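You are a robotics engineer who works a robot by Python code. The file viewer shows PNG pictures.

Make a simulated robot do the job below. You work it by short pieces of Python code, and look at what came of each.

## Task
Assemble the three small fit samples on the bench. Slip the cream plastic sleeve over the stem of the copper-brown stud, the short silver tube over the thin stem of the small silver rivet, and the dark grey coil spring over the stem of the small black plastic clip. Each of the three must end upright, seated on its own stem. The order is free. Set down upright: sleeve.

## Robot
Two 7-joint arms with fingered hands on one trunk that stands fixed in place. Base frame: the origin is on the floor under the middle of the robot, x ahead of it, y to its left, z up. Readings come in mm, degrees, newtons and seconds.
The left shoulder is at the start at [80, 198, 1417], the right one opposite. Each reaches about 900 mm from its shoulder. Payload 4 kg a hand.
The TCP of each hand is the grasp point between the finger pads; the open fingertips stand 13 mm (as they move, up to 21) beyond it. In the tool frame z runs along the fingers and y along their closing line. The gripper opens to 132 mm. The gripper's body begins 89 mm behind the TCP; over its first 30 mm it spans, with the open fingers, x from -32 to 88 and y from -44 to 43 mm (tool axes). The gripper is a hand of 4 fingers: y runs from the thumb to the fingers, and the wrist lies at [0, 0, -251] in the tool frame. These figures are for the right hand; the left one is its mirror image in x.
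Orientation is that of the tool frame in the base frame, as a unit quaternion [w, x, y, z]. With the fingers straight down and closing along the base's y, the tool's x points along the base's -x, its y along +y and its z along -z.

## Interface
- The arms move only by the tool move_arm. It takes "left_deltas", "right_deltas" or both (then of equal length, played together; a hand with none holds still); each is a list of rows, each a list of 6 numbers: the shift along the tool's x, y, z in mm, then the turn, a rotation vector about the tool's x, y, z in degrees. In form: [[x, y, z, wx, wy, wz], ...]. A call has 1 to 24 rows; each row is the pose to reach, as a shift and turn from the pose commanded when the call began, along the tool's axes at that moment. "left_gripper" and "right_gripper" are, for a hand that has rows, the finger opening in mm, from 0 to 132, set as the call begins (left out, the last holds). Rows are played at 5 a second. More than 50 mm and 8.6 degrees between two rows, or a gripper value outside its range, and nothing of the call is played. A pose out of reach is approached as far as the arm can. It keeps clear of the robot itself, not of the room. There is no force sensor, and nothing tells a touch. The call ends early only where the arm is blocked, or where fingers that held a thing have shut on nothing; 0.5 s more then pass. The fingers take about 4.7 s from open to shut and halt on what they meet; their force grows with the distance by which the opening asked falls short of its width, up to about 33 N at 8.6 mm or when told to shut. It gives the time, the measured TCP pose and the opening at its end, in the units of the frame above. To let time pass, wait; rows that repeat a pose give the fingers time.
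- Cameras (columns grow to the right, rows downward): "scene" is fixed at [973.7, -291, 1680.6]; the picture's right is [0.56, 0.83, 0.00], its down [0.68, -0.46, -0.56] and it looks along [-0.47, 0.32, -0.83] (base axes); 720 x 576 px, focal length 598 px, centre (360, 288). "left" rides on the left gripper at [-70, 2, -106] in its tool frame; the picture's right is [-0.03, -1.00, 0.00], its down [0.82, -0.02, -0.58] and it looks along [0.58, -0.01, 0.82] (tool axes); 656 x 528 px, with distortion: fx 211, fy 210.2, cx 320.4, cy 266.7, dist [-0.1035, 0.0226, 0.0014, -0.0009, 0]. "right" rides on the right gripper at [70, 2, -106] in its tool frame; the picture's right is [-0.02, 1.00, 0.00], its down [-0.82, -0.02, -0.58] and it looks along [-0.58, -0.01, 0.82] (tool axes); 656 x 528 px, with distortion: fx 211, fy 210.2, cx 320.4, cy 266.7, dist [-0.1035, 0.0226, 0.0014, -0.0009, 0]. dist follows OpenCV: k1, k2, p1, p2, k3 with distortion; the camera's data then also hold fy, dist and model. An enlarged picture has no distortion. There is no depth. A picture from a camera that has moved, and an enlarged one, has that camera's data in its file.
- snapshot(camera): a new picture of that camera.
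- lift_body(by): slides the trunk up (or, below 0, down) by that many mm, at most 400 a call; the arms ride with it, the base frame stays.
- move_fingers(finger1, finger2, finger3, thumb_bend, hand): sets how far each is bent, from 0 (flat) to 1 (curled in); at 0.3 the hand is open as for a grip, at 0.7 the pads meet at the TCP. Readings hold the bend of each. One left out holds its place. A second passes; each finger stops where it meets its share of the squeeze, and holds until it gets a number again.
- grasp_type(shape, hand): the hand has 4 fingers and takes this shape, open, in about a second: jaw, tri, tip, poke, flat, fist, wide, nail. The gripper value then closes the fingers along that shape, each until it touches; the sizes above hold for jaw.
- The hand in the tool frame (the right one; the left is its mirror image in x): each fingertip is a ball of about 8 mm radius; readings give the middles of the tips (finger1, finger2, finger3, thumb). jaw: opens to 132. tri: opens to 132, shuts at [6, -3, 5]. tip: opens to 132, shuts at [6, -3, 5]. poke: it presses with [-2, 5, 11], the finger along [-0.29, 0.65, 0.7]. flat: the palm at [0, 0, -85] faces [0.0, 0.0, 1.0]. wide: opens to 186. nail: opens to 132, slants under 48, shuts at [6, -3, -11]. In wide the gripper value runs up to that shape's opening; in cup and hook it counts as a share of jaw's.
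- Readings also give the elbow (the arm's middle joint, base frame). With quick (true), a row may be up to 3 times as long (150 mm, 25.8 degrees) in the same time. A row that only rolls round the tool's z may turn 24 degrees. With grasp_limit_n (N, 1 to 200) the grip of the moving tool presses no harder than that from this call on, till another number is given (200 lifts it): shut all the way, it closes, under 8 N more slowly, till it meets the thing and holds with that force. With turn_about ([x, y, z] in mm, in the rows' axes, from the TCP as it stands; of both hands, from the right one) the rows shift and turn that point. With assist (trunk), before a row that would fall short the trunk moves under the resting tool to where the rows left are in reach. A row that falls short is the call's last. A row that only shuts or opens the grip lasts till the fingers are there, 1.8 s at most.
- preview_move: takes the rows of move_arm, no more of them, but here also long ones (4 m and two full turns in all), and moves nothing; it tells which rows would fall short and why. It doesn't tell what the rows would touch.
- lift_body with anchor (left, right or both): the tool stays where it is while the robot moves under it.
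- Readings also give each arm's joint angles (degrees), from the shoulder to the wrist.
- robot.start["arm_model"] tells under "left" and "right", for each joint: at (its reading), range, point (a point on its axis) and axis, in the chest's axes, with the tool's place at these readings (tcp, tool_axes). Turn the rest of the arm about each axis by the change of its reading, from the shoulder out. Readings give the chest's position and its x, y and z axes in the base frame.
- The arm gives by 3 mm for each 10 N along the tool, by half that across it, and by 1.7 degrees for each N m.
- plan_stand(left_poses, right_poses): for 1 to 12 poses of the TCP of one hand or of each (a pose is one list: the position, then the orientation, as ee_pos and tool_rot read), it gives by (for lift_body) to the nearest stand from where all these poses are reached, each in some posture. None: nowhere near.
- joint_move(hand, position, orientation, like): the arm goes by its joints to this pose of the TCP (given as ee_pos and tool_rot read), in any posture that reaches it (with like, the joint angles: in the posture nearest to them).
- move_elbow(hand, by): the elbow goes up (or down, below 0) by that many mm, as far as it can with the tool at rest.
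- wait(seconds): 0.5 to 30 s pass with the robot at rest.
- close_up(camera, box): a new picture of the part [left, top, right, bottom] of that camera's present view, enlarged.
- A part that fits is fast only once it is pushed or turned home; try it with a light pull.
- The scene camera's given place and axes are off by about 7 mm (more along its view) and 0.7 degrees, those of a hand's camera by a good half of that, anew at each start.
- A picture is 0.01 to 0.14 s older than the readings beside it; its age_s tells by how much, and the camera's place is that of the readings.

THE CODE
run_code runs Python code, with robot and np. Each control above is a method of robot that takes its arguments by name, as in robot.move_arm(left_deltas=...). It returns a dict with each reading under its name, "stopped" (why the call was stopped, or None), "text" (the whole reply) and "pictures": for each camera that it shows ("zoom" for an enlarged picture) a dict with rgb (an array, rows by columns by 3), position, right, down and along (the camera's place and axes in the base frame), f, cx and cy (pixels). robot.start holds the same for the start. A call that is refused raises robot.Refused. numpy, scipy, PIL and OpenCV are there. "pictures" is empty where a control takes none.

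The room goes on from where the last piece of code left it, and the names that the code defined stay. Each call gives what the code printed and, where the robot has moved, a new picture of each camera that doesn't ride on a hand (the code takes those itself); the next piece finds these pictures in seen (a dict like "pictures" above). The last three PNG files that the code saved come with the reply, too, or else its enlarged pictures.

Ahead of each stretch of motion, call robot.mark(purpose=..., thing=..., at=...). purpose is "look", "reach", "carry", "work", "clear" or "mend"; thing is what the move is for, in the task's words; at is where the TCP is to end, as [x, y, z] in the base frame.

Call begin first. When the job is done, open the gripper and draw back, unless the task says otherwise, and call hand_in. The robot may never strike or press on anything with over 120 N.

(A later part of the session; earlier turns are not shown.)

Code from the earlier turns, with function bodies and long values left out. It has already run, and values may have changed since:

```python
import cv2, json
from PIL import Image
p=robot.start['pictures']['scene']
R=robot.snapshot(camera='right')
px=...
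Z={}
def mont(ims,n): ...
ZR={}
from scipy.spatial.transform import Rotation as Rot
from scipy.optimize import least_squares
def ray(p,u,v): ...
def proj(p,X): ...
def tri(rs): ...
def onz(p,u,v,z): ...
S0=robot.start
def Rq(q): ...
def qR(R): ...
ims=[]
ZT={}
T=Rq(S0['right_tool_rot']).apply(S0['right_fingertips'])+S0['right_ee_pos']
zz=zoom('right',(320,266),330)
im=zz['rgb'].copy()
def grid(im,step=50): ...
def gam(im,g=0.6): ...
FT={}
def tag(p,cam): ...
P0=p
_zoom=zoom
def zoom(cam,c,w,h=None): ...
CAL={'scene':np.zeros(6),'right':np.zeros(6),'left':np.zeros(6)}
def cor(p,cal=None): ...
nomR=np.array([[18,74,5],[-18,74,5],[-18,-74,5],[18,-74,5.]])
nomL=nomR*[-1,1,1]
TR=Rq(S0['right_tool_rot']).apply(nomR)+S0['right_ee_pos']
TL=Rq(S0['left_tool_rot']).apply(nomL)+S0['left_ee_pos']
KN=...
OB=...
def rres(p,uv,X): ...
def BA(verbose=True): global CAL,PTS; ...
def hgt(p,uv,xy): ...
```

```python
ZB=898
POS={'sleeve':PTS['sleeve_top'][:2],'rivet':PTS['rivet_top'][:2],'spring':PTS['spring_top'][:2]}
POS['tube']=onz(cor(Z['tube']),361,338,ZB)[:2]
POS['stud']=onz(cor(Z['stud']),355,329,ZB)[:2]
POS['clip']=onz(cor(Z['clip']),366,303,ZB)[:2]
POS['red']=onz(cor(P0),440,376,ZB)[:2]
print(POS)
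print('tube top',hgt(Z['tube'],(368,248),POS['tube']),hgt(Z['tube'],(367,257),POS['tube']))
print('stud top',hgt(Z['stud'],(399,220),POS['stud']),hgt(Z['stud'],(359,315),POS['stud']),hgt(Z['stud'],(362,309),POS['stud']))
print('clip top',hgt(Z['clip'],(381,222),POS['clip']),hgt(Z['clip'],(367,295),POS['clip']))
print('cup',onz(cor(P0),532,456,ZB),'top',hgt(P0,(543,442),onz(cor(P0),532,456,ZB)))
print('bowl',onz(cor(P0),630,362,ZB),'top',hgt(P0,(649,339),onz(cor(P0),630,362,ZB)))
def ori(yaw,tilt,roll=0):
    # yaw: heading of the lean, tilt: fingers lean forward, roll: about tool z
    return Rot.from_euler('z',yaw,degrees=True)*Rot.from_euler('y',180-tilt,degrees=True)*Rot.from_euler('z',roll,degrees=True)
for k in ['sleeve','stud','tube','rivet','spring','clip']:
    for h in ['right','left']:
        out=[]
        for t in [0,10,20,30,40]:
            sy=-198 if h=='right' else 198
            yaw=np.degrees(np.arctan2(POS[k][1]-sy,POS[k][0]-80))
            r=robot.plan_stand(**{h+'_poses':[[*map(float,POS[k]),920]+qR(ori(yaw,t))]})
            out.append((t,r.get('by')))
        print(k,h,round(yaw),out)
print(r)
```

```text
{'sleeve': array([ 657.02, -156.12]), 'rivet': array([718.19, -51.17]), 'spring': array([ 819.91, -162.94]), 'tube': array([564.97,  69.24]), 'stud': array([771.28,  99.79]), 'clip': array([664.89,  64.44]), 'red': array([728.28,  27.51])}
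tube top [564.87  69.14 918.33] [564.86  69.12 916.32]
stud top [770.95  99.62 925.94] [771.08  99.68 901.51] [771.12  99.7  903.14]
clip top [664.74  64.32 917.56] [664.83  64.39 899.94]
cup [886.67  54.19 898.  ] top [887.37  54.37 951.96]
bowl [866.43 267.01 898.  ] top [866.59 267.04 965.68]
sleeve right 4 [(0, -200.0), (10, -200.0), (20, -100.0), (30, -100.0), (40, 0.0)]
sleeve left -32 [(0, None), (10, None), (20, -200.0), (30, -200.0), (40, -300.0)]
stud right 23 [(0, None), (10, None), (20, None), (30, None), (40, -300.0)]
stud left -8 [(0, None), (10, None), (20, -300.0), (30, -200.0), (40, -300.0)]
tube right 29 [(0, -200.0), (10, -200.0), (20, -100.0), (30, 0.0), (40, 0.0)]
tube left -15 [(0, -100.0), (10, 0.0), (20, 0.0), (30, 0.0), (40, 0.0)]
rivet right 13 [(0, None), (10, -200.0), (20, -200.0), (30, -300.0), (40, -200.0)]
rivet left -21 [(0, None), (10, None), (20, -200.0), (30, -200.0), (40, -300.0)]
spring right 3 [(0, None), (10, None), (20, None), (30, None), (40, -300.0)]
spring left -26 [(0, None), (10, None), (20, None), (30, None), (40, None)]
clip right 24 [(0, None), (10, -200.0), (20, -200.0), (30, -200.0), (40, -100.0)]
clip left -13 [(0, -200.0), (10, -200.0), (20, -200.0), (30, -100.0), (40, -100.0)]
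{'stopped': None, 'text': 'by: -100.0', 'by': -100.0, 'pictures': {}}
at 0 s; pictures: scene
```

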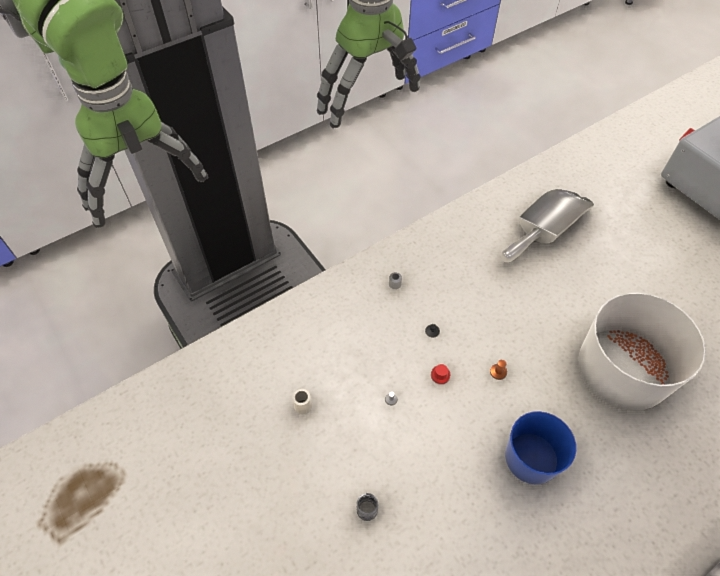

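```python
print('edge',[onz(cor(P0),u,v,ZB) for u,v in [(0,447),(183,348),(326,271),(500,177),(715,61)]])
AM=S0['arm_model']
def fk(h,q,cz=1417.2):
    m=AM[h];Rr=np.eye(3);t=np.zeros(3);pts=[]
    for i in range(7):
        a=np.array(m['axis'][i]);a/=np.linalg.norm(a);pt=np.array(m['point'][i])
        pts.append(Rr@pt+t)
        Ri=Rot.from_rotvec(a*np.radians(q[i]-m['at'][i])).as_matrix()
        t=t+Rr@(pt-Ri@pt);Rr=Rr@Ri
    c=np.array([1,-.0,cz])
    return Rr@np.array(m['tcp'])+t+c,Rot.from_matrix(Rr@np.array(m['tool_axes']).T),np.array(pts)+c
def ik(h,P,Ro,q0,cz):
    rg=np.array(AM[h]['range']);q0=np.clip(q0,rg[:,0]+.1,rg[:,1]-.1)
    def f(q):
        a,b,_=fk(h,q,cz);return np.r_[a-P,(b*Ro.inv()).as_rotvec()*300,(q-q0)*0.01]
    s=least_squares(f,q0,bounds=(rg[:,0],rg[:,1]));return s.x,np.linalg.norm(s.fun[:6])
print(fk('right',S0['right_joint angles'])[0])
for dz in [-200,-250,-300]:
  for tilt in [40,45,50]:
    print('dz',dz,'tilt',tilt)
    for k in ['sleeve','stud','tube','rivet','spring','clip']:
        yaw=np.degrees(np.arctan2(POS[k][1]+198,POS[k][0]-80))
        q,e=ik('right',np.r_[POS[k],930],ori(yaw,tilt,180),np.array([0,30,50,50,160,60,-100.]),1417+dz)
        pts=fk('right',q,1417+dz)[2]
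        print('  ',k,q.round(0),round(e,1),pts[2].round(),pts[3].round(),round(np.linalg.norm(pts[5]-pts[1])))
```

```text
edge [array([ 479.01, -515.5 ,  898.  ]), array([ 480.36, -253.06,  898.  ]), array([482.22,  -6.12, 898.  ]), array([484.43, 362.11, 898.  ]), array([488.36, 964.61, 898.  ])]
[ 335.63 -195.12 1074.21]
dz -200 tilt 40
   sleeve [  -4.   -9.   67.   62.  150.   98. -120.] 0.0 [  55. -199. 1051.] [ 217. -188.  995.] 427
   stud [ -23.   43.   33.   27.  159.   75. -111.] 0.0 [ 185. -153. 1094.] [ 342.  -85. 1088.] 598
   tube [ -29.  -14.   69.   68.  149.  100. -121.] 0.0 [  43. -218. 1054.] [ 182. -142.  987.] 403
   rivet [ -13.   11.   58.   46.  154.   90. -116.] 0.0 [ 111. -190. 1052.] [ 277. -153. 1025.] 502
   spring [  -3.   38.   37.   30.  158.   77. -112.] 0.0 [ 183. -193. 1085.] [ 355. -185. 1078.] 587
   clip [ -24.    7.   60.   49.  153.   91. -117.] 0.0 [  99. -189. 1051.] [ 253. -120. 1019.] 488
dz -200 tilt 45
   sleeve [  -4.  -11.   64.   69.  153.   91. -117.] 0.0 [  47. -200. 1053.] [ 202. -189.  979.] 415
   stud [ -23.   36.   36.   32.  161.   70. -109.] 0.0 [ 171. -158. 1082.] [ 328.  -91. 1066.] 585
   tube [ -29.  -17.   65.   75.  152.   93. -118.] 0.0 [  37. -221. 1056.] [ 168. -149.  971.] 391
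   rivet [ -13.    7.   57.   52.  156.   84. -114.] 0.0 [  99. -193. 1050.] [ 262. -156. 1008.] 489
   spring [  -3.   32.   40.   34.  160.   72. -110.] 0.0 [ 169. -193. 1075.] [ 340. -185. 1057.] 573
   clip [ -24.    3.   59.   55.  155.   85. -115.] 0.0 [  89. -194. 1049.] [ 239. -126. 1002.] 476
dz -200 tilt 50
   sleeve [  -4.  -14.   60.   75.  156.   84. -115.] 0.0 [  40. -200. 1054.] [ 186. -190.  964.] 406
   stud [ -23.   31.   38.   36.  162.   65. -108.] 0.0 [ 159. -163. 1073.] [ 315.  -96. 1046.] 574
   tube [ -29.  -19.   61.   81.  155.   86. -115.] 0.0 [  32. -224. 1058.] [ 154. -157.  957.] 382
   rivet [ -13.    3.   55.   57.  158.   78. -112.] 0.0 [  89. -195. 1049.] [ 247. -159.  992.] 479
   spring [  -3.   27.   41.   39.  162.   67. -108.] 0.0 [ 156. -194. 1068.] [ 325. -186. 1038.] 562
   clip [ -24.   -0.   56.   60.  158.   79. -112.] 0.0 [  80. -198. 1049.] [ 226. -132.  986.] 465
dz -250 tilt 40
   sleeve [  -4.   -6.   74.   59.  147.  105. -123.] 0.0 [  61. -199. 1000.] [ 230. -187.  970.] 419
   stud [ -23.   45.   37.   27.  157.   81. -113.] 0.0 [ 189. -151. 1048.] [ 347.  -83. 1060.] 592
   tube [ -29.  -13.   77.   64.  146.  107. -124.] 0.0 [  48. -215. 1003.] [ 194. -135.  962.] 394
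   rivet [ -13.   14.   63.   44.  151.   96. -119.] 0.0 [ 119. -189. 1004.] [ 286. -150. 1000.] 495
   spring [  -3.   40.   41.   29.  156.   83. -114.] 0.0 [ 189. -192. 1039.] [ 360. -184. 1050.] 581
   clip [ -24.   10.   65.   46.  150.   98. -120.] 0.0 [ 106. -186. 1002.] [ 263. -116.  994.] 481
dz -250 tilt 45
   sleeve [  -4.  -10.   70.   67.  150.   99. -120.] 0.0 [  52. -199. 1002.] [ 216. -188.  951.] 405
   stud [ -23.   38.   40.   32.  158.   77. -112.] 0.0 [ 176. -156. 1035.] [ 333.  -89. 1037.] 578
   tube [ -29.  -15.   72.   72.  149.  101. -121.] 0.0 [  42. -219. 1005.] [ 182. -142.  943.] 380
   rivet [ -13.    9.   62.   50.  153.   91. -117.] 0.0 [ 106. -192. 1001.] [ 272. -153.  980.] 481
   spring [  -3.   34.   44.   34.  158.   79. -112.] 0.0 [ 174. -193. 1028.] [ 346. -185. 1028.] 566
   clip [ -24.    6.   64.   53.  152.   93. -118.] 0.0 [  95. -191. 1000.] [ 250. -121.  974.] 467
dz -250 tilt 50
   sleeve [  -4.  -12.   66.   73.  152.   93. -118.] 0.0 [  45. -200. 1003.] [ 202. -189.  934.] 393
   stud [ -23.   33.   42.   36.  160.   72. -110.] 0.0 [ 163. -162. 1026.] [ 321.  -94. 1016.] 565
   tube [ -29.  -17.   67.   79.  151.   95. -119.] 0.0 [  36. -222. 1007.] [ 169. -149.  926.] 369
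   rivet [ -13.    5.   60.   56.  155.   85. -115.] 0.0 [  95. -194. 1000.] [ 259. -157.  963.] 468
   spring [  -3.   29.   45.   39.  160.   74. -111.] 0.0 [ 161. -194. 1020.] [ 332. -186. 1008.] 553
   clip [ -24.    2.   62.   59.  155.   86. -115.] 0.0 [  85. -195.  999.] [ 237. -127.  957.] 455
dz -300 tilt 40
   sleeve [  -4.   -3.   81.   53.  144.  111. -126.] 0.0 [  71. -198.  949.] [ 242. -186.  950.] 417
   stud [ -23.   49.   39.   25.  155.   87. -115.] 0.0 [ 196. -148. 1007.] [ 352.  -81. 1037.] 591
   tube [ -29.  -10.   84.   58.  143.  113. -127.] 0.0 [  55. -211.  952.] [ 206. -129.  942.] 392
   rivet [ -13.   18.   67.   40.  148.  102. -122.] 0.0 [ 130. -186.  957.] [ 296. -148.  978.] 493
   spring [  -3.   44.   43.   27.  154.   89. -116.] 0.0 [ 198. -192.  997.] [ 367. -184. 1027.] 579
   clip [ -24.   14.   70.   42.  147.  104. -123.] 0.0 [ 117. -181.  954.] [ 273. -111.  972.] 479
dz -300 tilt 45
   sleeve [  -4.   -7.   77.   62.  147.  106. -124.] 0.0 [  61. -199.  950.] [ 231. -187.  928.] 401
   stud [ -23.   42.   43.   30.  156.   83. -114.] 0.0 [ 183. -153.  992.] [ 340.  -86. 1012.] 575
   tube [ -29.  -13.   80.   67.  145.  108. -125.] 0.0 [  48. -215.  953.] [ 196. -134.  921.] 376
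   rivet [ -13.   13.   66.   47.  150.   97. -120.] 0.0 [ 116. -189.  953.] [ 284. -151.  957.] 477
   spring [  -3.   38.   46.   32.  155.   85. -115.] 0.0 [ 183. -193.  985.] [ 354. -185. 1004.] 563
   clip [ -24.    9.   69.   49.  150.   99. -120.] 0.0 [ 105. -187.  951.] [ 261. -116.  951.] 463
dz -300 tilt 50
   sleeve [  -4.   -9.   73.   70.  149.  100. -121.] 0.0 [  53. -199.  951.] [ 219. -188.  909.] 387
   stud [ -23.   36.   45.   35.  158.   78. -112.] 0.0 [ 170. -159.  981.] [328. -91. 990.] 560
   tube [ -29.  -15.   74.   76.  148.  103. -122.] 0.0 [  42. -218.  955.] [ 185. -140.  901.] 362
   rivet [ -13.    9.   65.   54.  153.   92. -117.] 0.0 [ 105. -192.  951.] [ 271. -154.  937.] 463
   spring [  -3.   32.   48.   37.  157.   80. -113.] 0.0 [ 169. -193.  975.] [ 341. -185.  982.] 549
   clip [ -24.    5.   67.   56.  152.   93. -118.] 0.0 [  94. -191.  950.] [ 250. -122.  932.] 449
at 0 s; pictures: none, as the robot has not moved
```

```python
robot.mark(purpose='reach',thing='cream plastic sleeve',at=[657,-156,922])
r=robot.grasp_type(shape='tip',hand='right')
def show(r):
    print('stopped:',r['stopped'],'t',r['time'])
    for k in ['ee_pos','tool_rot','gripper_width','bend','fingertips','joint angles']: print(' ',k,r['right_'+k])
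    print('  chest',r['chest position'])
show(r)
def snap(cam): return tag(robot.snapshot(camera=cam)['pictures'][cam],cam)
Image.fromarray(snap('right')['rgb']).save('a.png')
Image.fromarray(zoom('scene',(145,165),200)['rgb']).save('b.png')
CP=np.array(S0['right_ee_pos']);CR=Rq(S0['right_tool_rot'])
def rows_for(poses):
    return [[*map(float,CR.inv().apply(P-CP)),*map(float,np.degrees((CR.inv()*Ro).as_rotvec()))] for P,Ro in poses]
for sgn in [1,-1]:
    tgt=np.array([600,-160,1170.])
    poses=[(CP+(tgt-CP)*s,ori(4*s,40*s,sgn*180*s)) for s in np.linspace(0,1,24)[1:]]
    print(sgn,robot.preview_move(right_deltas=rows_for(poses))['text'])
```

```text
stopped: None t 0.9
  ee_pos [335.9, -194.6, 1072.8]
  tool_rot [-0.001, 0.0, 1.0, -0.001]
  gripper_width 132.0
  bend [0.3, 0.3, 0.3, 0.3]
  fingertips [[18.2, 74.5, 4.9], [-17.8, 73.8, 4.3], [-17.3, -74.1, 5.7], [18.2, -74.2, 5.4]]
  joint angles [-0.6, -62.1, 93.1, 87.1, 105.7, 163.9, 16.3]
  chest [1.0, -0.7, 1417.2]
1 right hand would fall short: row 20, 21, 22, 23 (row 20: joint 7 at its end (1 is at the shoulder); short by 6.0 mm and 4.0 degrees; another posture of the arm reaches the last pose; with assist the robot looks for a place from which the rows are in reach)
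right fingertips at the last pose, as now bent (base frame): [[621.0, -233.0, 1179.0], [594.0, -235.0, 1156.0], [583.0, -87.0, 1156.0], [611.0, -85.0, 1179.0]]
-1 right hand would fall short: row 23 (row 23: joint 7 at its end (1 is at the shoulder); short by 1.0 mm and 39.0 degrees; another posture of the arm reaches the last pose; with assist the robot looks for a place from which the rows are in reach)
right fingertips at the last pose, as now bent (base frame): [[621.0, -233.0, 1179.0], [594.0, -235.0, 1156.0], [583.0, -87.0, 1156.0], [611.0, -85.0, 1179.0]]
at 1 s; pictures: scene, a.png, b.png
```

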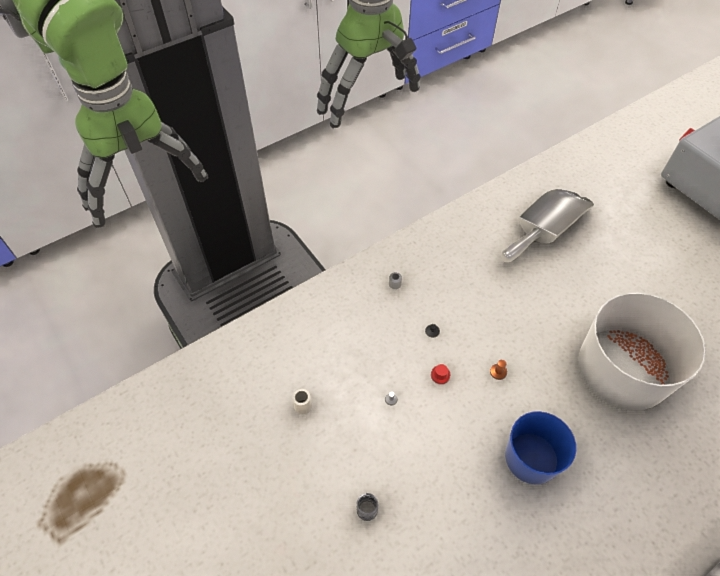

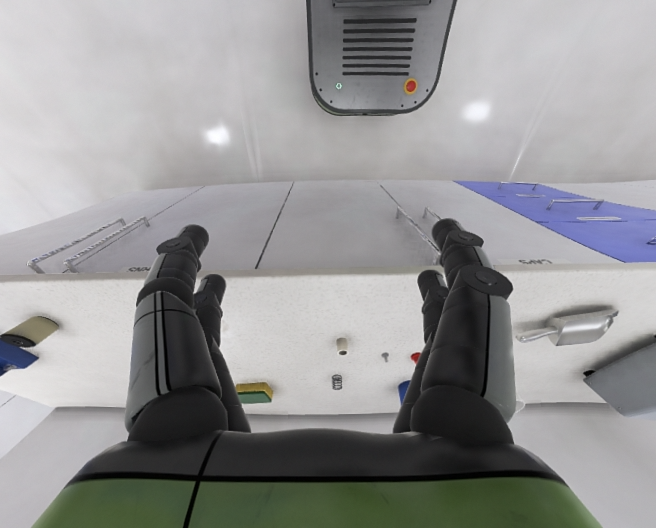

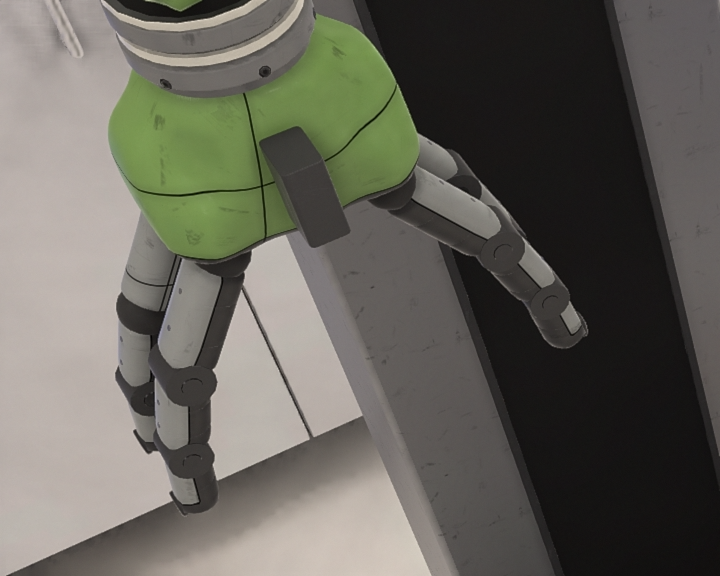

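```python
def rows_for(poses):
    out=[];prev=np.zeros(3)
    for P,Ro in poses:
        w=np.degrees((CR.inv()*Ro).as_rotvec());n=np.linalg.norm(w)
        if n>90:
            w2=w/n*(n-360)
            if np.linalg.norm(w2-prev)<np.linalg.norm(w-prev): w=w2
        prev=w;out.append([*map(float,CR.inv().apply(P-CP)),*map(float,w)])
    return out
TILT=41
PIN=np.array([-18,0,5.])
def tcp_for(pin,Ro): return np.array(pin,float)-Ro.apply(PIN)
R1=ori(4,TILT,180)
tgt=tcp_for([645,-157,990],R1);print(tgt)
poses=[(CP+(tgt-CP)*np.array([s,s,s**2]),ori(4*s,TILT*s,-180*s)) for s in np.linspace(0,1,25)[1:]]
print(max(np.degrees((poses[i][1].inv()*poses[i+1][1]).magnitude()) for i in range(23)))
rw=rows_for(poses);print(rw[-1])
print(robot.preview_move(right_deltas=rw)['text'])
allp=[]
for k in ['sleeve','stud','tube','rivet','spring','clip']:
    yaw=np.degrees(np.arctan2(POS[k][1]+198,POS[k][0]-80));Ro=ori(yaw,TILT,180)
    for zz in [912,965]: allp.append([*map(float,tcp_for([*POS[k],zz],Ro))]+qR(Ro))
print(robot.plan_stand(right_poses=allp)['text'])
```

```text
[ 655.28 -156.28 1005.58]
7.854272883182175
[-319.5130952256138, 38.452523115514296, 66.50172577860538, 64.50833569667984, -2.4125131462173415, -171.99254115206912]
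every row is in reach
right fingertips at the last pose, as now bent (base frame): [[677.0, -229.0, 1015.0], [650.0, -231.0, 991.0], [639.0, -83.0, 991.0], [666.0, -82.0, 1015.0]]
by: -200.0
at 1 s; pictures: scene
```

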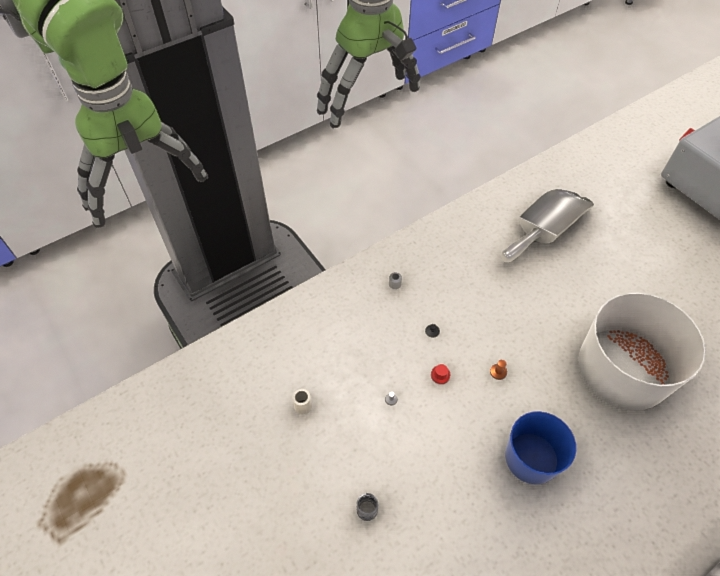

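```python
robot.mark(purpose='reach',thing='cream plastic sleeve',at=[667,-155,935])
r=robot.grasp_type(shape='jaw',hand='right')
def play(poses,grip=None,**kw):
    global CP,CR,LAST
    a=dict(right_deltas=rows_for(poses),**kw)
    if grip is not None: a['right_gripper']=grip
    r=robot.move_arm(**a)
    CP,CR=np.array(poses[-1][0],float),poses[-1][1];LAST=r
    show(r)
    print('  err',np.array(r['right_ee_pos'])-CP,np.degrees((Rq(r['right_tool_rot'])*CR.inv()).as_rotvec()),'pin',pin_now(r))
    return r
def pin_now(r): return np.array(r['right_ee_pos'])+Rq(r['right_tool_rot']).apply(PIN)
r=play(poses,grip=50)
H1=snap('right');Image.fromarray(H1['rgb']).save('a.png')
```

```text
stopped: None t 7.8
  ee_pos [654.8, -156.5, 1005.7]
  tool_rot [-0.013, 0.936, 0.034, 0.35]
  gripper_width 50.2
  bend [0.55, 0.55, 0.55, 0.55]
  fingertips [[18.2, 33.3, 5.4], [-17.5, 33.2, 5.1], [-18.4, -33.0, 4.7], [18.3, -32.3, 5.2]]
  joint angles [-4.1, -12.9, 56.8, 60.7, 159.1, 74.7, -110.9]
  chest [1.8, -0.2, 1413.2]
  err [-0.48 -0.22  0.12] [ 0.03 -0.    0.17] pin [ 644.52 -157.24  990.12]
at 8 s; pictures: scene, a.png
```

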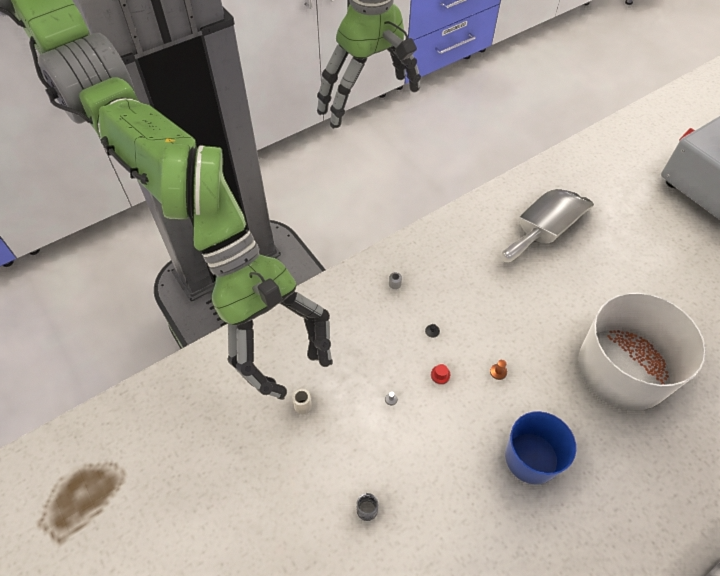

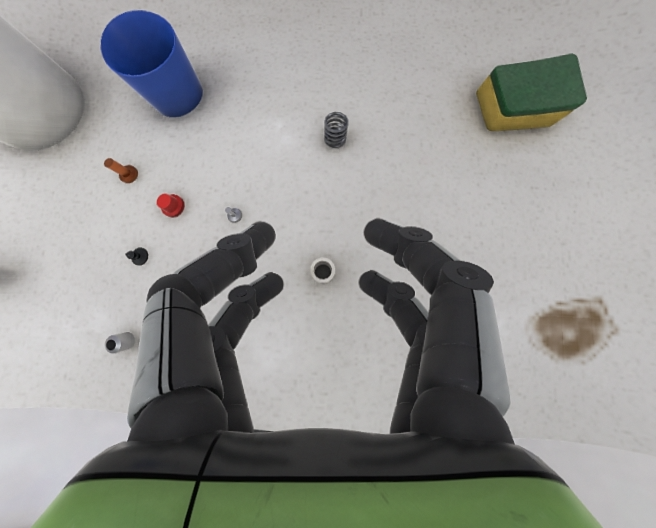

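```python
S1=r
Z1={}
for k in POS:
    uv=proj(cor(H1),[*POS[k],912])[0]
    Z1[k]=zoom('right',uv,56)
Image.fromarray(mont([grid(Z1[k]['rgb']) for k in ['sleeve','stud','tube','rivet']],2)).save('a.png')
Image.fromarray(mont([grid(gam(Z1[k]['rgb'],.7)) for k in ['spring','clip','red']],2)).save('b.png')
ZS1=zoom('scene',(298,368),100)
Image.fromarray(mont([grid(gam(ZS1['rgb'])),grid(Z['red']['rgb'])],2)).save('c.png')
print({a:b for a,b in Z1['stud'].items() if a!='rgb'})
```

```text
{'position': array([ 638.4, -159. , 1132.7]), 'right': array([ 0.05, -1.  , -0.02]), 'down': array([-0.99, -0.05, -0.1 ]), 'along': array([ 0.1 ,  0.02, -0.99]), 'f': 1941.8, 'cx': 2380.1, 'cy': 1224.6, 'age_s': 0.031, 'cam': 'right'}
at 8 s; pictures: a.png, b.png, c.png
```

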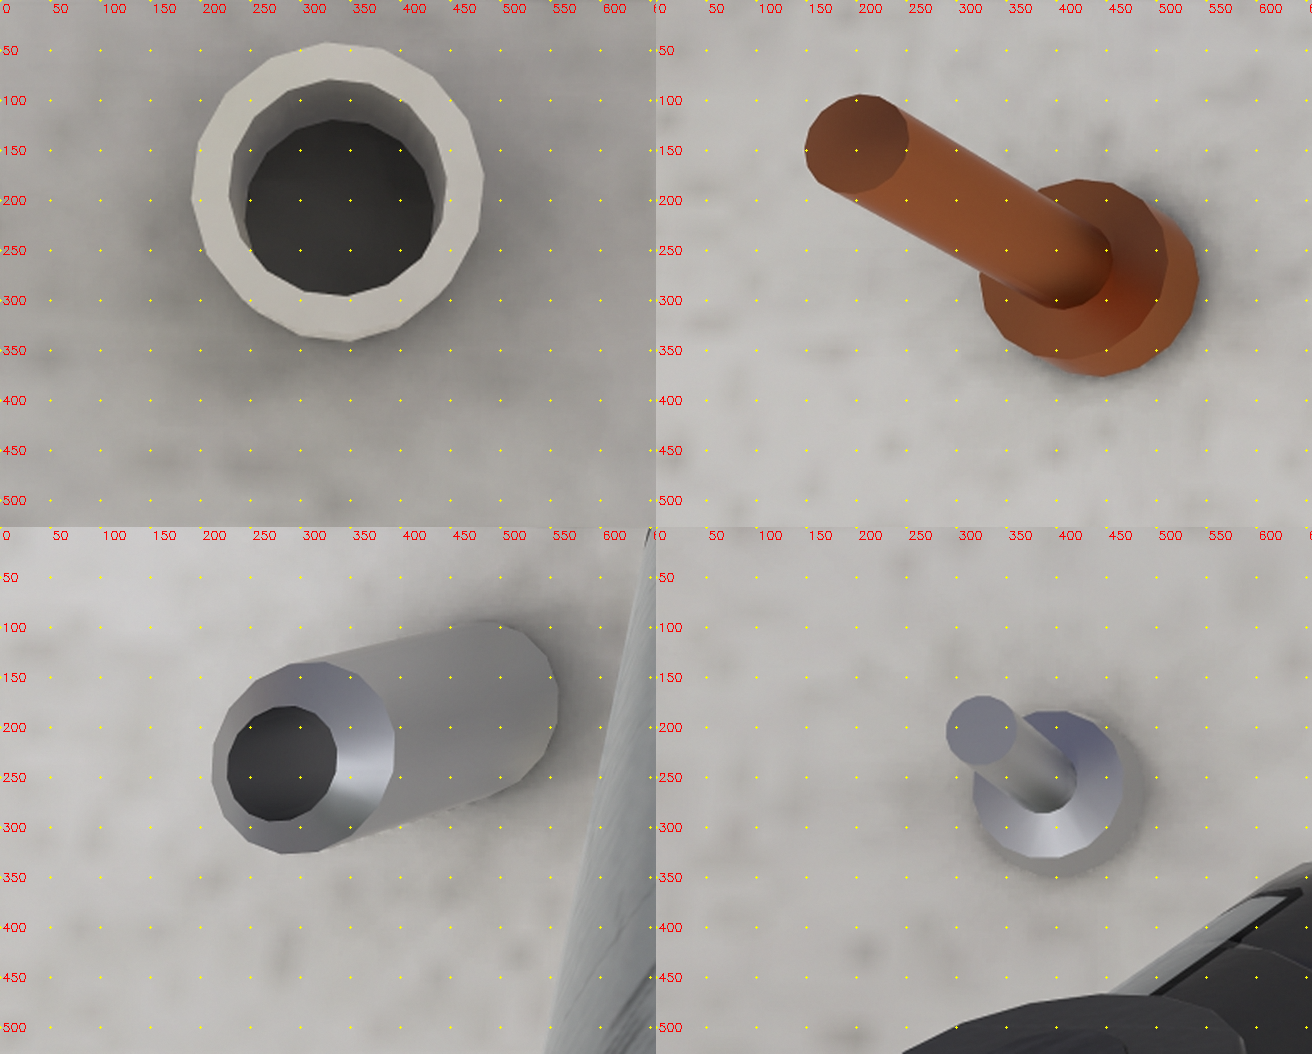

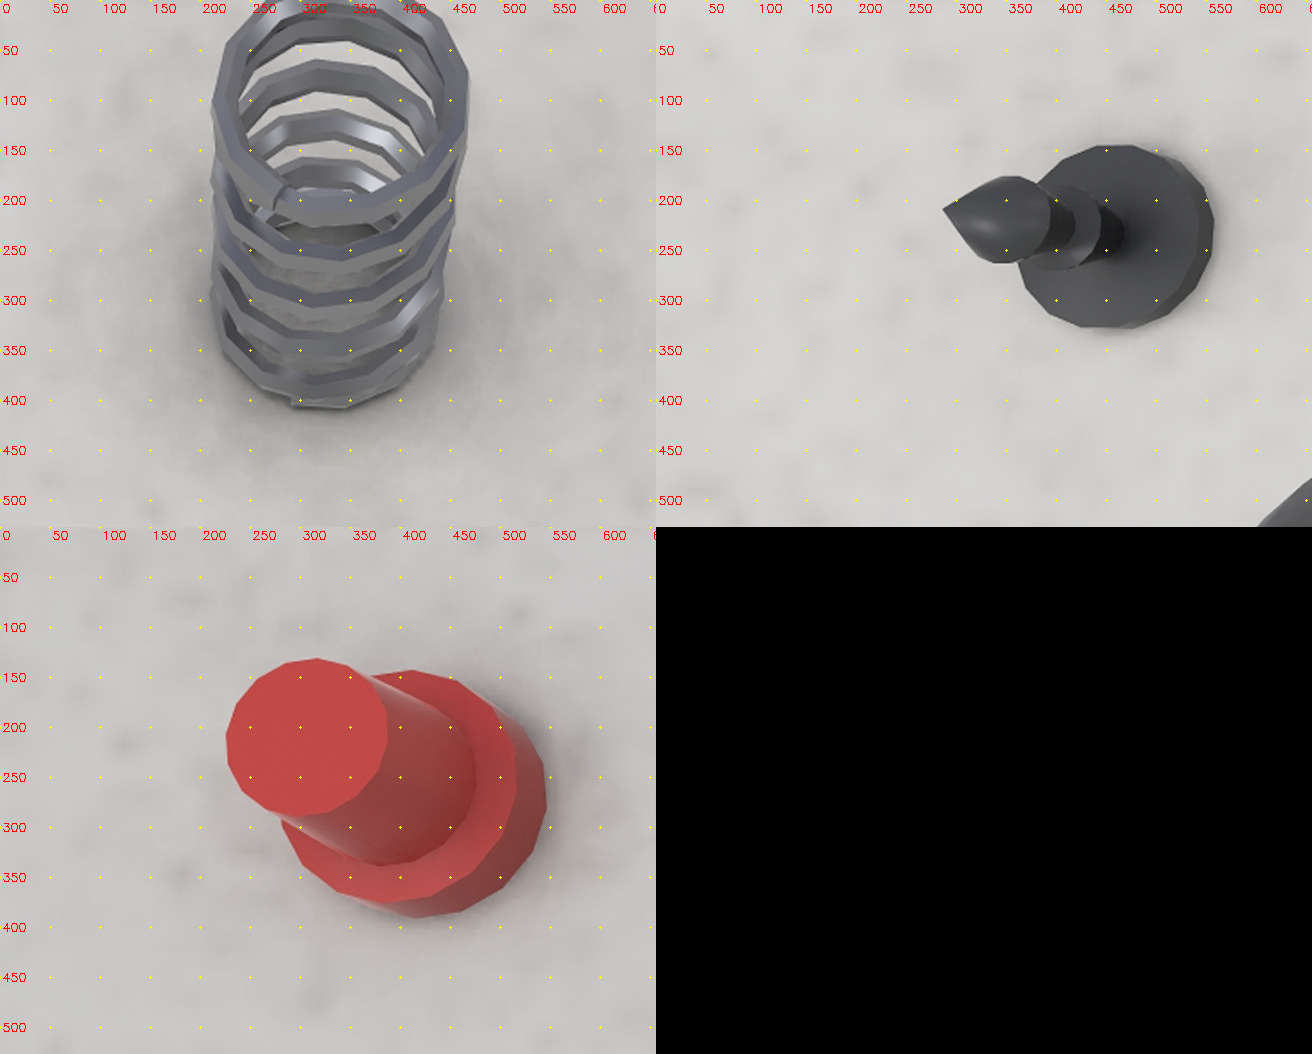

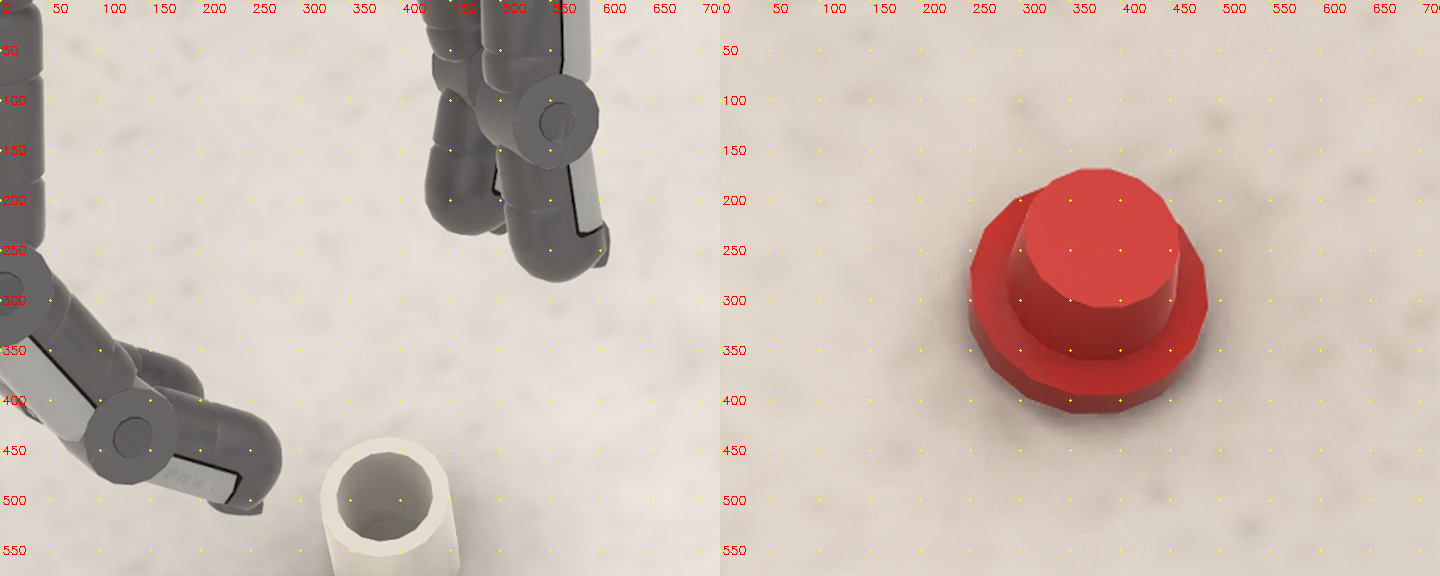

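```python
OB['sleeve_top'].append((Z1['sleeve'],(338.5,187.5)))
OB['rivet_top'].append((Z1['rivet'],(325.5,203.5)))
OB['stud_top']=[(Z['stud'],(399,220)),(Z1['stud'],(201,144))]
OB['stud_fl']=[(Z['stud'],(359.5,315)),(Z1['stud'],(417.5,269))]
OB['tube_top']=[(Z['tube'],(368.5,248)),(Z1['tube'],(282,237))]
OB['clip_fl']=[(Z['clip'],(367,295)),(Z1['clip'],(452,237))]
OB['red_top']=[(Z['red'],(382,238)),(Z1['red'],(307,210))]
T1=Rq(S1['right_tool_rot']).apply(nomR*[1,33/74,1])+S1['right_ee_pos']
KN+=[(ZS1,(235,460),T1[0],1),(ZS1,(556,236),T1[3],1),(ZS1,(470,191),T1[2],1)]
def vkey(p): return (p['cam'],)+tuple(np.round(p['position'],1))
VC={}
def corv(p,cal=None,vc=None):
    cal=cal or CAL;vc=VC if vc is None else vc
    return cor(p,{p['cam']:cal[p['cam']]+vc.get(vkey(p),0)})
def BA(verbose=True,knw=2.0):
    global CAL,PTS,VC
    names=list(OB);X0=[tri([ray(cor(p),*uv) for p,uv in OB[n]])[0] for n in names]
    vs=sorted({vkey(p) for n in names for p,_ in OB[n] if p['cam']!='scene'});nv=len(vs)
    def un(x): return {'scene':x[:6],'right':x[6:12],'left':x[12:18]},dict(zip(vs,x[18:18+6*nv].reshape(-1,6))),x[18+6*nv:].reshape(-1,3)
    def f(x):
        cal,vc,X=un(x);r=[cal['scene']/[7,7,10,.7,.7,.7],cal['right']/[4,4,5,.4,.4,.4],cal['left']/[4,4,5,.4,.4,.4]]
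        for v in vc.values(): r.append(v/[.4,.4,.4,.1,.1,.1])
        for p,uv,T,s in KN: r.append(rres(cor(p,cal),uv,T)/s/knw)
        for n,Xn in zip(names,X):
            for p,uv in OB[n]: r.append(rres(corv(p,cal,vc),uv,Xn)/.2)
        return np.concatenate(r)
    s=least_squares(f,np.r_[CAL['scene'],CAL['right'],CAL['left'],np.zeros(6*nv),np.ravel(X0)])
    CAL,VC,X=un(s.x);PTS=dict(zip(names,X))
    sd=np.sqrt(np.diag(np.linalg.inv(s.jac.T@s.jac)))
    if verbose:
        print(CAL,'cost',s.cost);print(sd[:18]);print(list(VC.values()))
        for i,n in enumerate(names): print(n,X[i],sd[18+6*nv+3*i:21+6*nv+3*i],[round(float(np.linalg.norm(rres(corv(p),uv,X[i]))),2) for p,uv in OB[n]])
        print([round(float(np.linalg.norm(rres(cor(p),uv,T))),2) for p,uv,T,_ in KN])
BA(knw=10);BA(knw=1)
r=robot.lift_body(by=-200,anchor='right');show(r);print(pin_now(r))
H2=snap('right');S2=r
```

```text
{'scene': array([ 5.08, -0.31, 10.92, -0.01,  0.59,  0.25]), 'right': array([-0.52, -3.69,  0.13, -0.03,  0.11,  0.08]), 'left': array([-1.02, -2.48,  2.18,  0.06, -0.03, -0.01])} cost 3.1192677435085625
[4.8  4.49 5.52 0.29 0.3  0.25 1.31 1.69 2.69 0.22 0.21 0.3  3.08 2.87 4.18 0.39 0.39 0.4 ]
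[array([-0.02,  0.  , -0.03, -0.01,  0.  ,  0.  ]), array([ 0.01, -0.01,  0.02,  0.  ,  0.  ,  0.  ])]
sleeve_top [ 659.22 -156.7   932.2 ] [1.6  0.81 3.05] [0.02, 0.03, 0.01]
rivet_top [720.21 -51.58 920.53] [2.08 1.39 3.1 ] [0.02, 0.03, 0.01]
spring_top [ 821.97 -163.65  930.65] [2.64 1.46 3.39] [0.0, 0.0]
stud_top [773.12  98.5  930.53] [2.7  2.4  3.19] [0.03, 0.03]
stud_fl [773.3   98.69 906.31] [2.71 2.38 3.29] [0.02, 0.02]
tube_top [567.01  68.61 921.95] [1.84 2.06 3.5 ] [0.01, 0.01]
clip_fl [667.07  63.63 904.05] [2.06 2.02 3.37] [0.03, 0.03]
red_top [730.23  27.49 920.43] [2.28 1.87 3.18] [0.03, 0.03]
[2.72, 3.05, 3.39, 3.66, 2.16, 3.0, 4.88, 4.96, 1.12, 0.66, 1.89, 2.05, 1.35, 1.06, 0.55, 0.81, 0.84]
{'scene': array([ 7.69,  1.84, 13.1 ,  0.07,  0.38,  0.37]), 'right': array([ 0.92, -6.33,  2.73, -0.38, -0.17,  0.04]), 'left': array([-2.27, -4.96,  7.27,  0.11, -0.06, -0.19])} cost 16.64910753083233
[2.66 2.84 1.82 0.19 0.18 0.09 0.67 0.58 0.62 0.16 0.15 0.13 1.19 0.92 0.75 0.38 0.38 0.24]
[array([ 0.01,  0.12, -0.05, -0.05, -0.  , -0.03]), array([-0.01,  0.57, -0.22, -0.08, -0.01,  0.03])]
sleeve_top [ 659.56 -157.16  931.84] [0.45 0.41 0.93] [0.24, 0.1, 0.27]
rivet_top [720.19 -52.63 920.16] [0.53 0.62 1.01] [0.11, 0.07, 0.14]
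spring_top [ 821.98 -164.39  931.3 ] [0.73 0.62 1.33] [0.01, 0.01]
stud_top [773.    97.08 929.52] [0.66 1.16 1.21] [0.08, 0.08]
stud_fl [773.02  97.28 905.38] [0.69 1.17 1.3 ] [0.08, 0.08]
tube_top [568.01  66.76 922.78] [0.82 1.08 1.67] [0.04, 0.04]
clip_fl [667.3   62.09 904.04] [0.57 1.01 1.42] [0.03, 0.03]
red_top [730.2   26.26 919.68] [0.57 0.88 1.16] [0.04, 0.04]
[1.01, 0.92, 1.04, 1.1, 0.3, 0.14, 0.36, 0.33, 1.05, 1.02, 0.42, 1.07, 0.46, 0.23, 0.7, 0.81, 0.79]
stopped: None t 13.7
  ee_pos [654.2, -157.1, 1006.3]
  tool_rot [-0.013, 0.936, 0.034, 0.35]
  gripper_width 50.2
  bend [0.55, 0.55, 0.55, 0.55]
  fingertips [[18.2, 33.3, 5.4], [-17.5, 33.2, 5.1], [-18.4, -33.0, 4.7], [18.3, -32.3, 5.2]]
  joint angles [-4.1, -9.3, 67.8, 65.1, 149.6, 99.0, -120.4]
  chest [2.2, -0.0, 1280.9]
[ 643.92 -157.84  990.72]
at 14 s; pictures: scene
```

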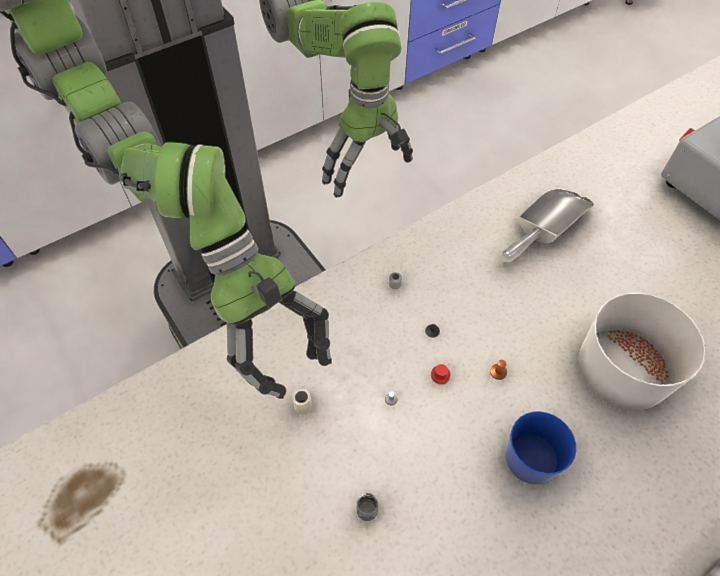

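```python
print(r['text'])
POS.update(sleeve=PTS['sleeve_top'][:2],rivet=PTS['rivet_top'][:2],spring=PTS['spring_top'][:2],stud=PTS['stud_top'][:2],tube=PTS['tube_top'][:2],clip=PTS['clip_fl'][:2],red=PTS['red_top'][:2])
def yaw_of(k): return float(np.degrees(np.arctan2(POS[k][1]+198,POS[k][0]-80)))
print(robot.preview_move(right_deltas=[[0,0,0,0,0,0]])['text'])
for k in ['sleeve','stud','spring']:
    Ro=ori(yaw_of(k),TILT,180)
    print(k,robot.preview_move(right_deltas=rows_for([(tcp_for([*POS[k],zz],Ro),Ro) for zz in (970,920)]))['text'])
print(robot.plan_stand(right_poses=allp)['text'])
```

```text
time: 13.7
left_ee_pos: [350.2, 168.2, 920.0]
left_tool_rot: [-0.001, 0.0, 1.0, 0.0]
left_gripper_width: 131.7
left_shape: jaw
left_bend: [0.3, 0.3, 0.3, 0.3]
left_fingertips: [[-17.5, 74.3, 5.0], [17.6, 74.3, 5.3], [18.2, -73.9, 5.1], [-18.4, -74.6, 4.6]]
left_joint angles: [-6.2, -55.3, 88.0, 84.9, 107.3, 162.3, -156.6]
left_elbow: [60.3, 197.3, 1065.7]
right_ee_pos: [654.2, -157.1, 1006.3]
right_tool_rot: [-0.013, 0.936, 0.034, 0.35]
right_gripper_width: 50.2
right_shape: jaw
right_bend: [0.55, 0.55, 0.55, 0.55]
right_fingertips: [[18.2, 33.3, 5.4], [-17.5, 33.2, 5.1], [-18.4, -33.0, 4.7], [18.3, -32.3, 5.2]]
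right_joint angles: [-4.1, -9.3, 67.8, 65.1, 149.6, 99.0, -120.4]
right_elbow: [212.9, -186.7, 1058.7]
right hand out of reach, approached as far as the arm can: row 1
trunk travel left (down, up): [-691.0, 149.0]
chest position: [2.2, -0.0, 1280.9]
chest axes: [[1.0, 0.0, -0.0015], [0.0, 1.0, 0.0], [0.0015, 0.0, 1.0]]
every row is in reach
right fingertips at the last pose, as now bent (base frame): [[674.0, -188.0, 1015.0], [647.0, -190.0, 991.0], [642.0, -125.0, 991.0], [669.0, -123.0, 1015.0]]
sleeve every row is in reach
right fingertips at the last pose, as now bent (base frame): [[688.0, -189.0, 945.0], [661.0, -191.0, 921.0], [656.0, -125.0, 921.0], [684.0, -123.0, 945.0]]
stud every row is in reach
right fingertips at the last pose, as now bent (base frame): [[810.0, 77.0, 945.0], [785.0, 66.0, 922.0], [759.0, 127.0, 922.0], [784.0, 138.0, 945.0]]
spring every row is in reach
right fingertips at the last pose, as now bent (base frame): [[850.0, -196.0, 946.0], [823.0, -198.0, 922.0], [820.0, -132.0, 922.0], [847.0, -130.0, 946.0]]
by: -100.0
at 14 s; pictures: scene
```

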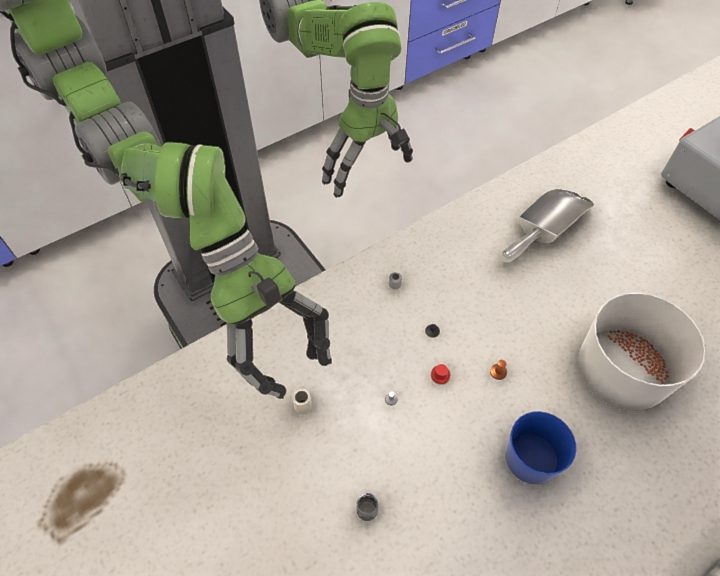

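```python
r=robot.lift_body(by=-45);show(r);print(pin_now(r));S3=r
print(robot.preview_move(right_deltas=[[0,0,0,0,0,0]])['text'])
H3=snap('right');Image.fromarray(H3['rgb']).save('b.png')
def zat(H,X,w=56): return zoom(H['cam'],proj(cor(H),X)[0],w)
Z3={k:zat(H3,[*POS[k],918],64) for k in POS}
Image.fromarray(mont([grid(Z3[k]['rgb']) for k in ['sleeve','stud','tube','rivet']],2)).save('a.png')
Image.fromarray(mont([grid(gam(Z3[k]['rgb'],.7)) for k in ['spring','clip','red']],2)).save('c.png')
for n,k in [('sleeve_top','sleeve'),('stud_top','stud'),('stud_fl','stud'),('tube_top','tube'),('rivet_top','rivet'),('spring_top','spring'),('clip_fl','clip'),('red_top','red')]: print(n,proj(cor(Z3[k]),PTS[n]))
```

```text
stopped: None t 14.9
  ee_pos [653.7, -156.9, 962.1]
  tool_rot [-0.013, 0.936, 0.034, 0.35]
  gripper_width 50.2
  bend [0.55, 0.55, 0.55, 0.55]
  fingertips [[18.2, 33.3, 5.4], [-17.5, 33.2, 5.1], [-18.4, -33.0, 4.7], [18.3, -32.3, 5.2]]
  joint angles [-4.1, -9.2, 67.3, 65.6, 149.5, 99.1, -120.4]
  chest [2.9, 1.0, 1237.4]
[ 643.42 -157.64  946.52]
every row is in reach
right fingertips at the last pose, as now bent (base frame): [[674.0, -188.0, 970.0], [647.0, -190.0, 946.0], [642.0, -125.0, 946.0], [669.0, -123.0, 970.0]]
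sleeve_top [[328.6  242.96]]
stud_top [[155.29 163.89]]
stud_fl [[469.23 345.68]]
tube_top [[239.95 288.01]]
rivet_top [[323.82 259.93]]
spring_top [[329.2 144.2]]
clip_fl [[478.27 292.98]]
red_top [[316.5  261.03]]
at 15 s; pictures: scene, b.png, a.png, c.png
```

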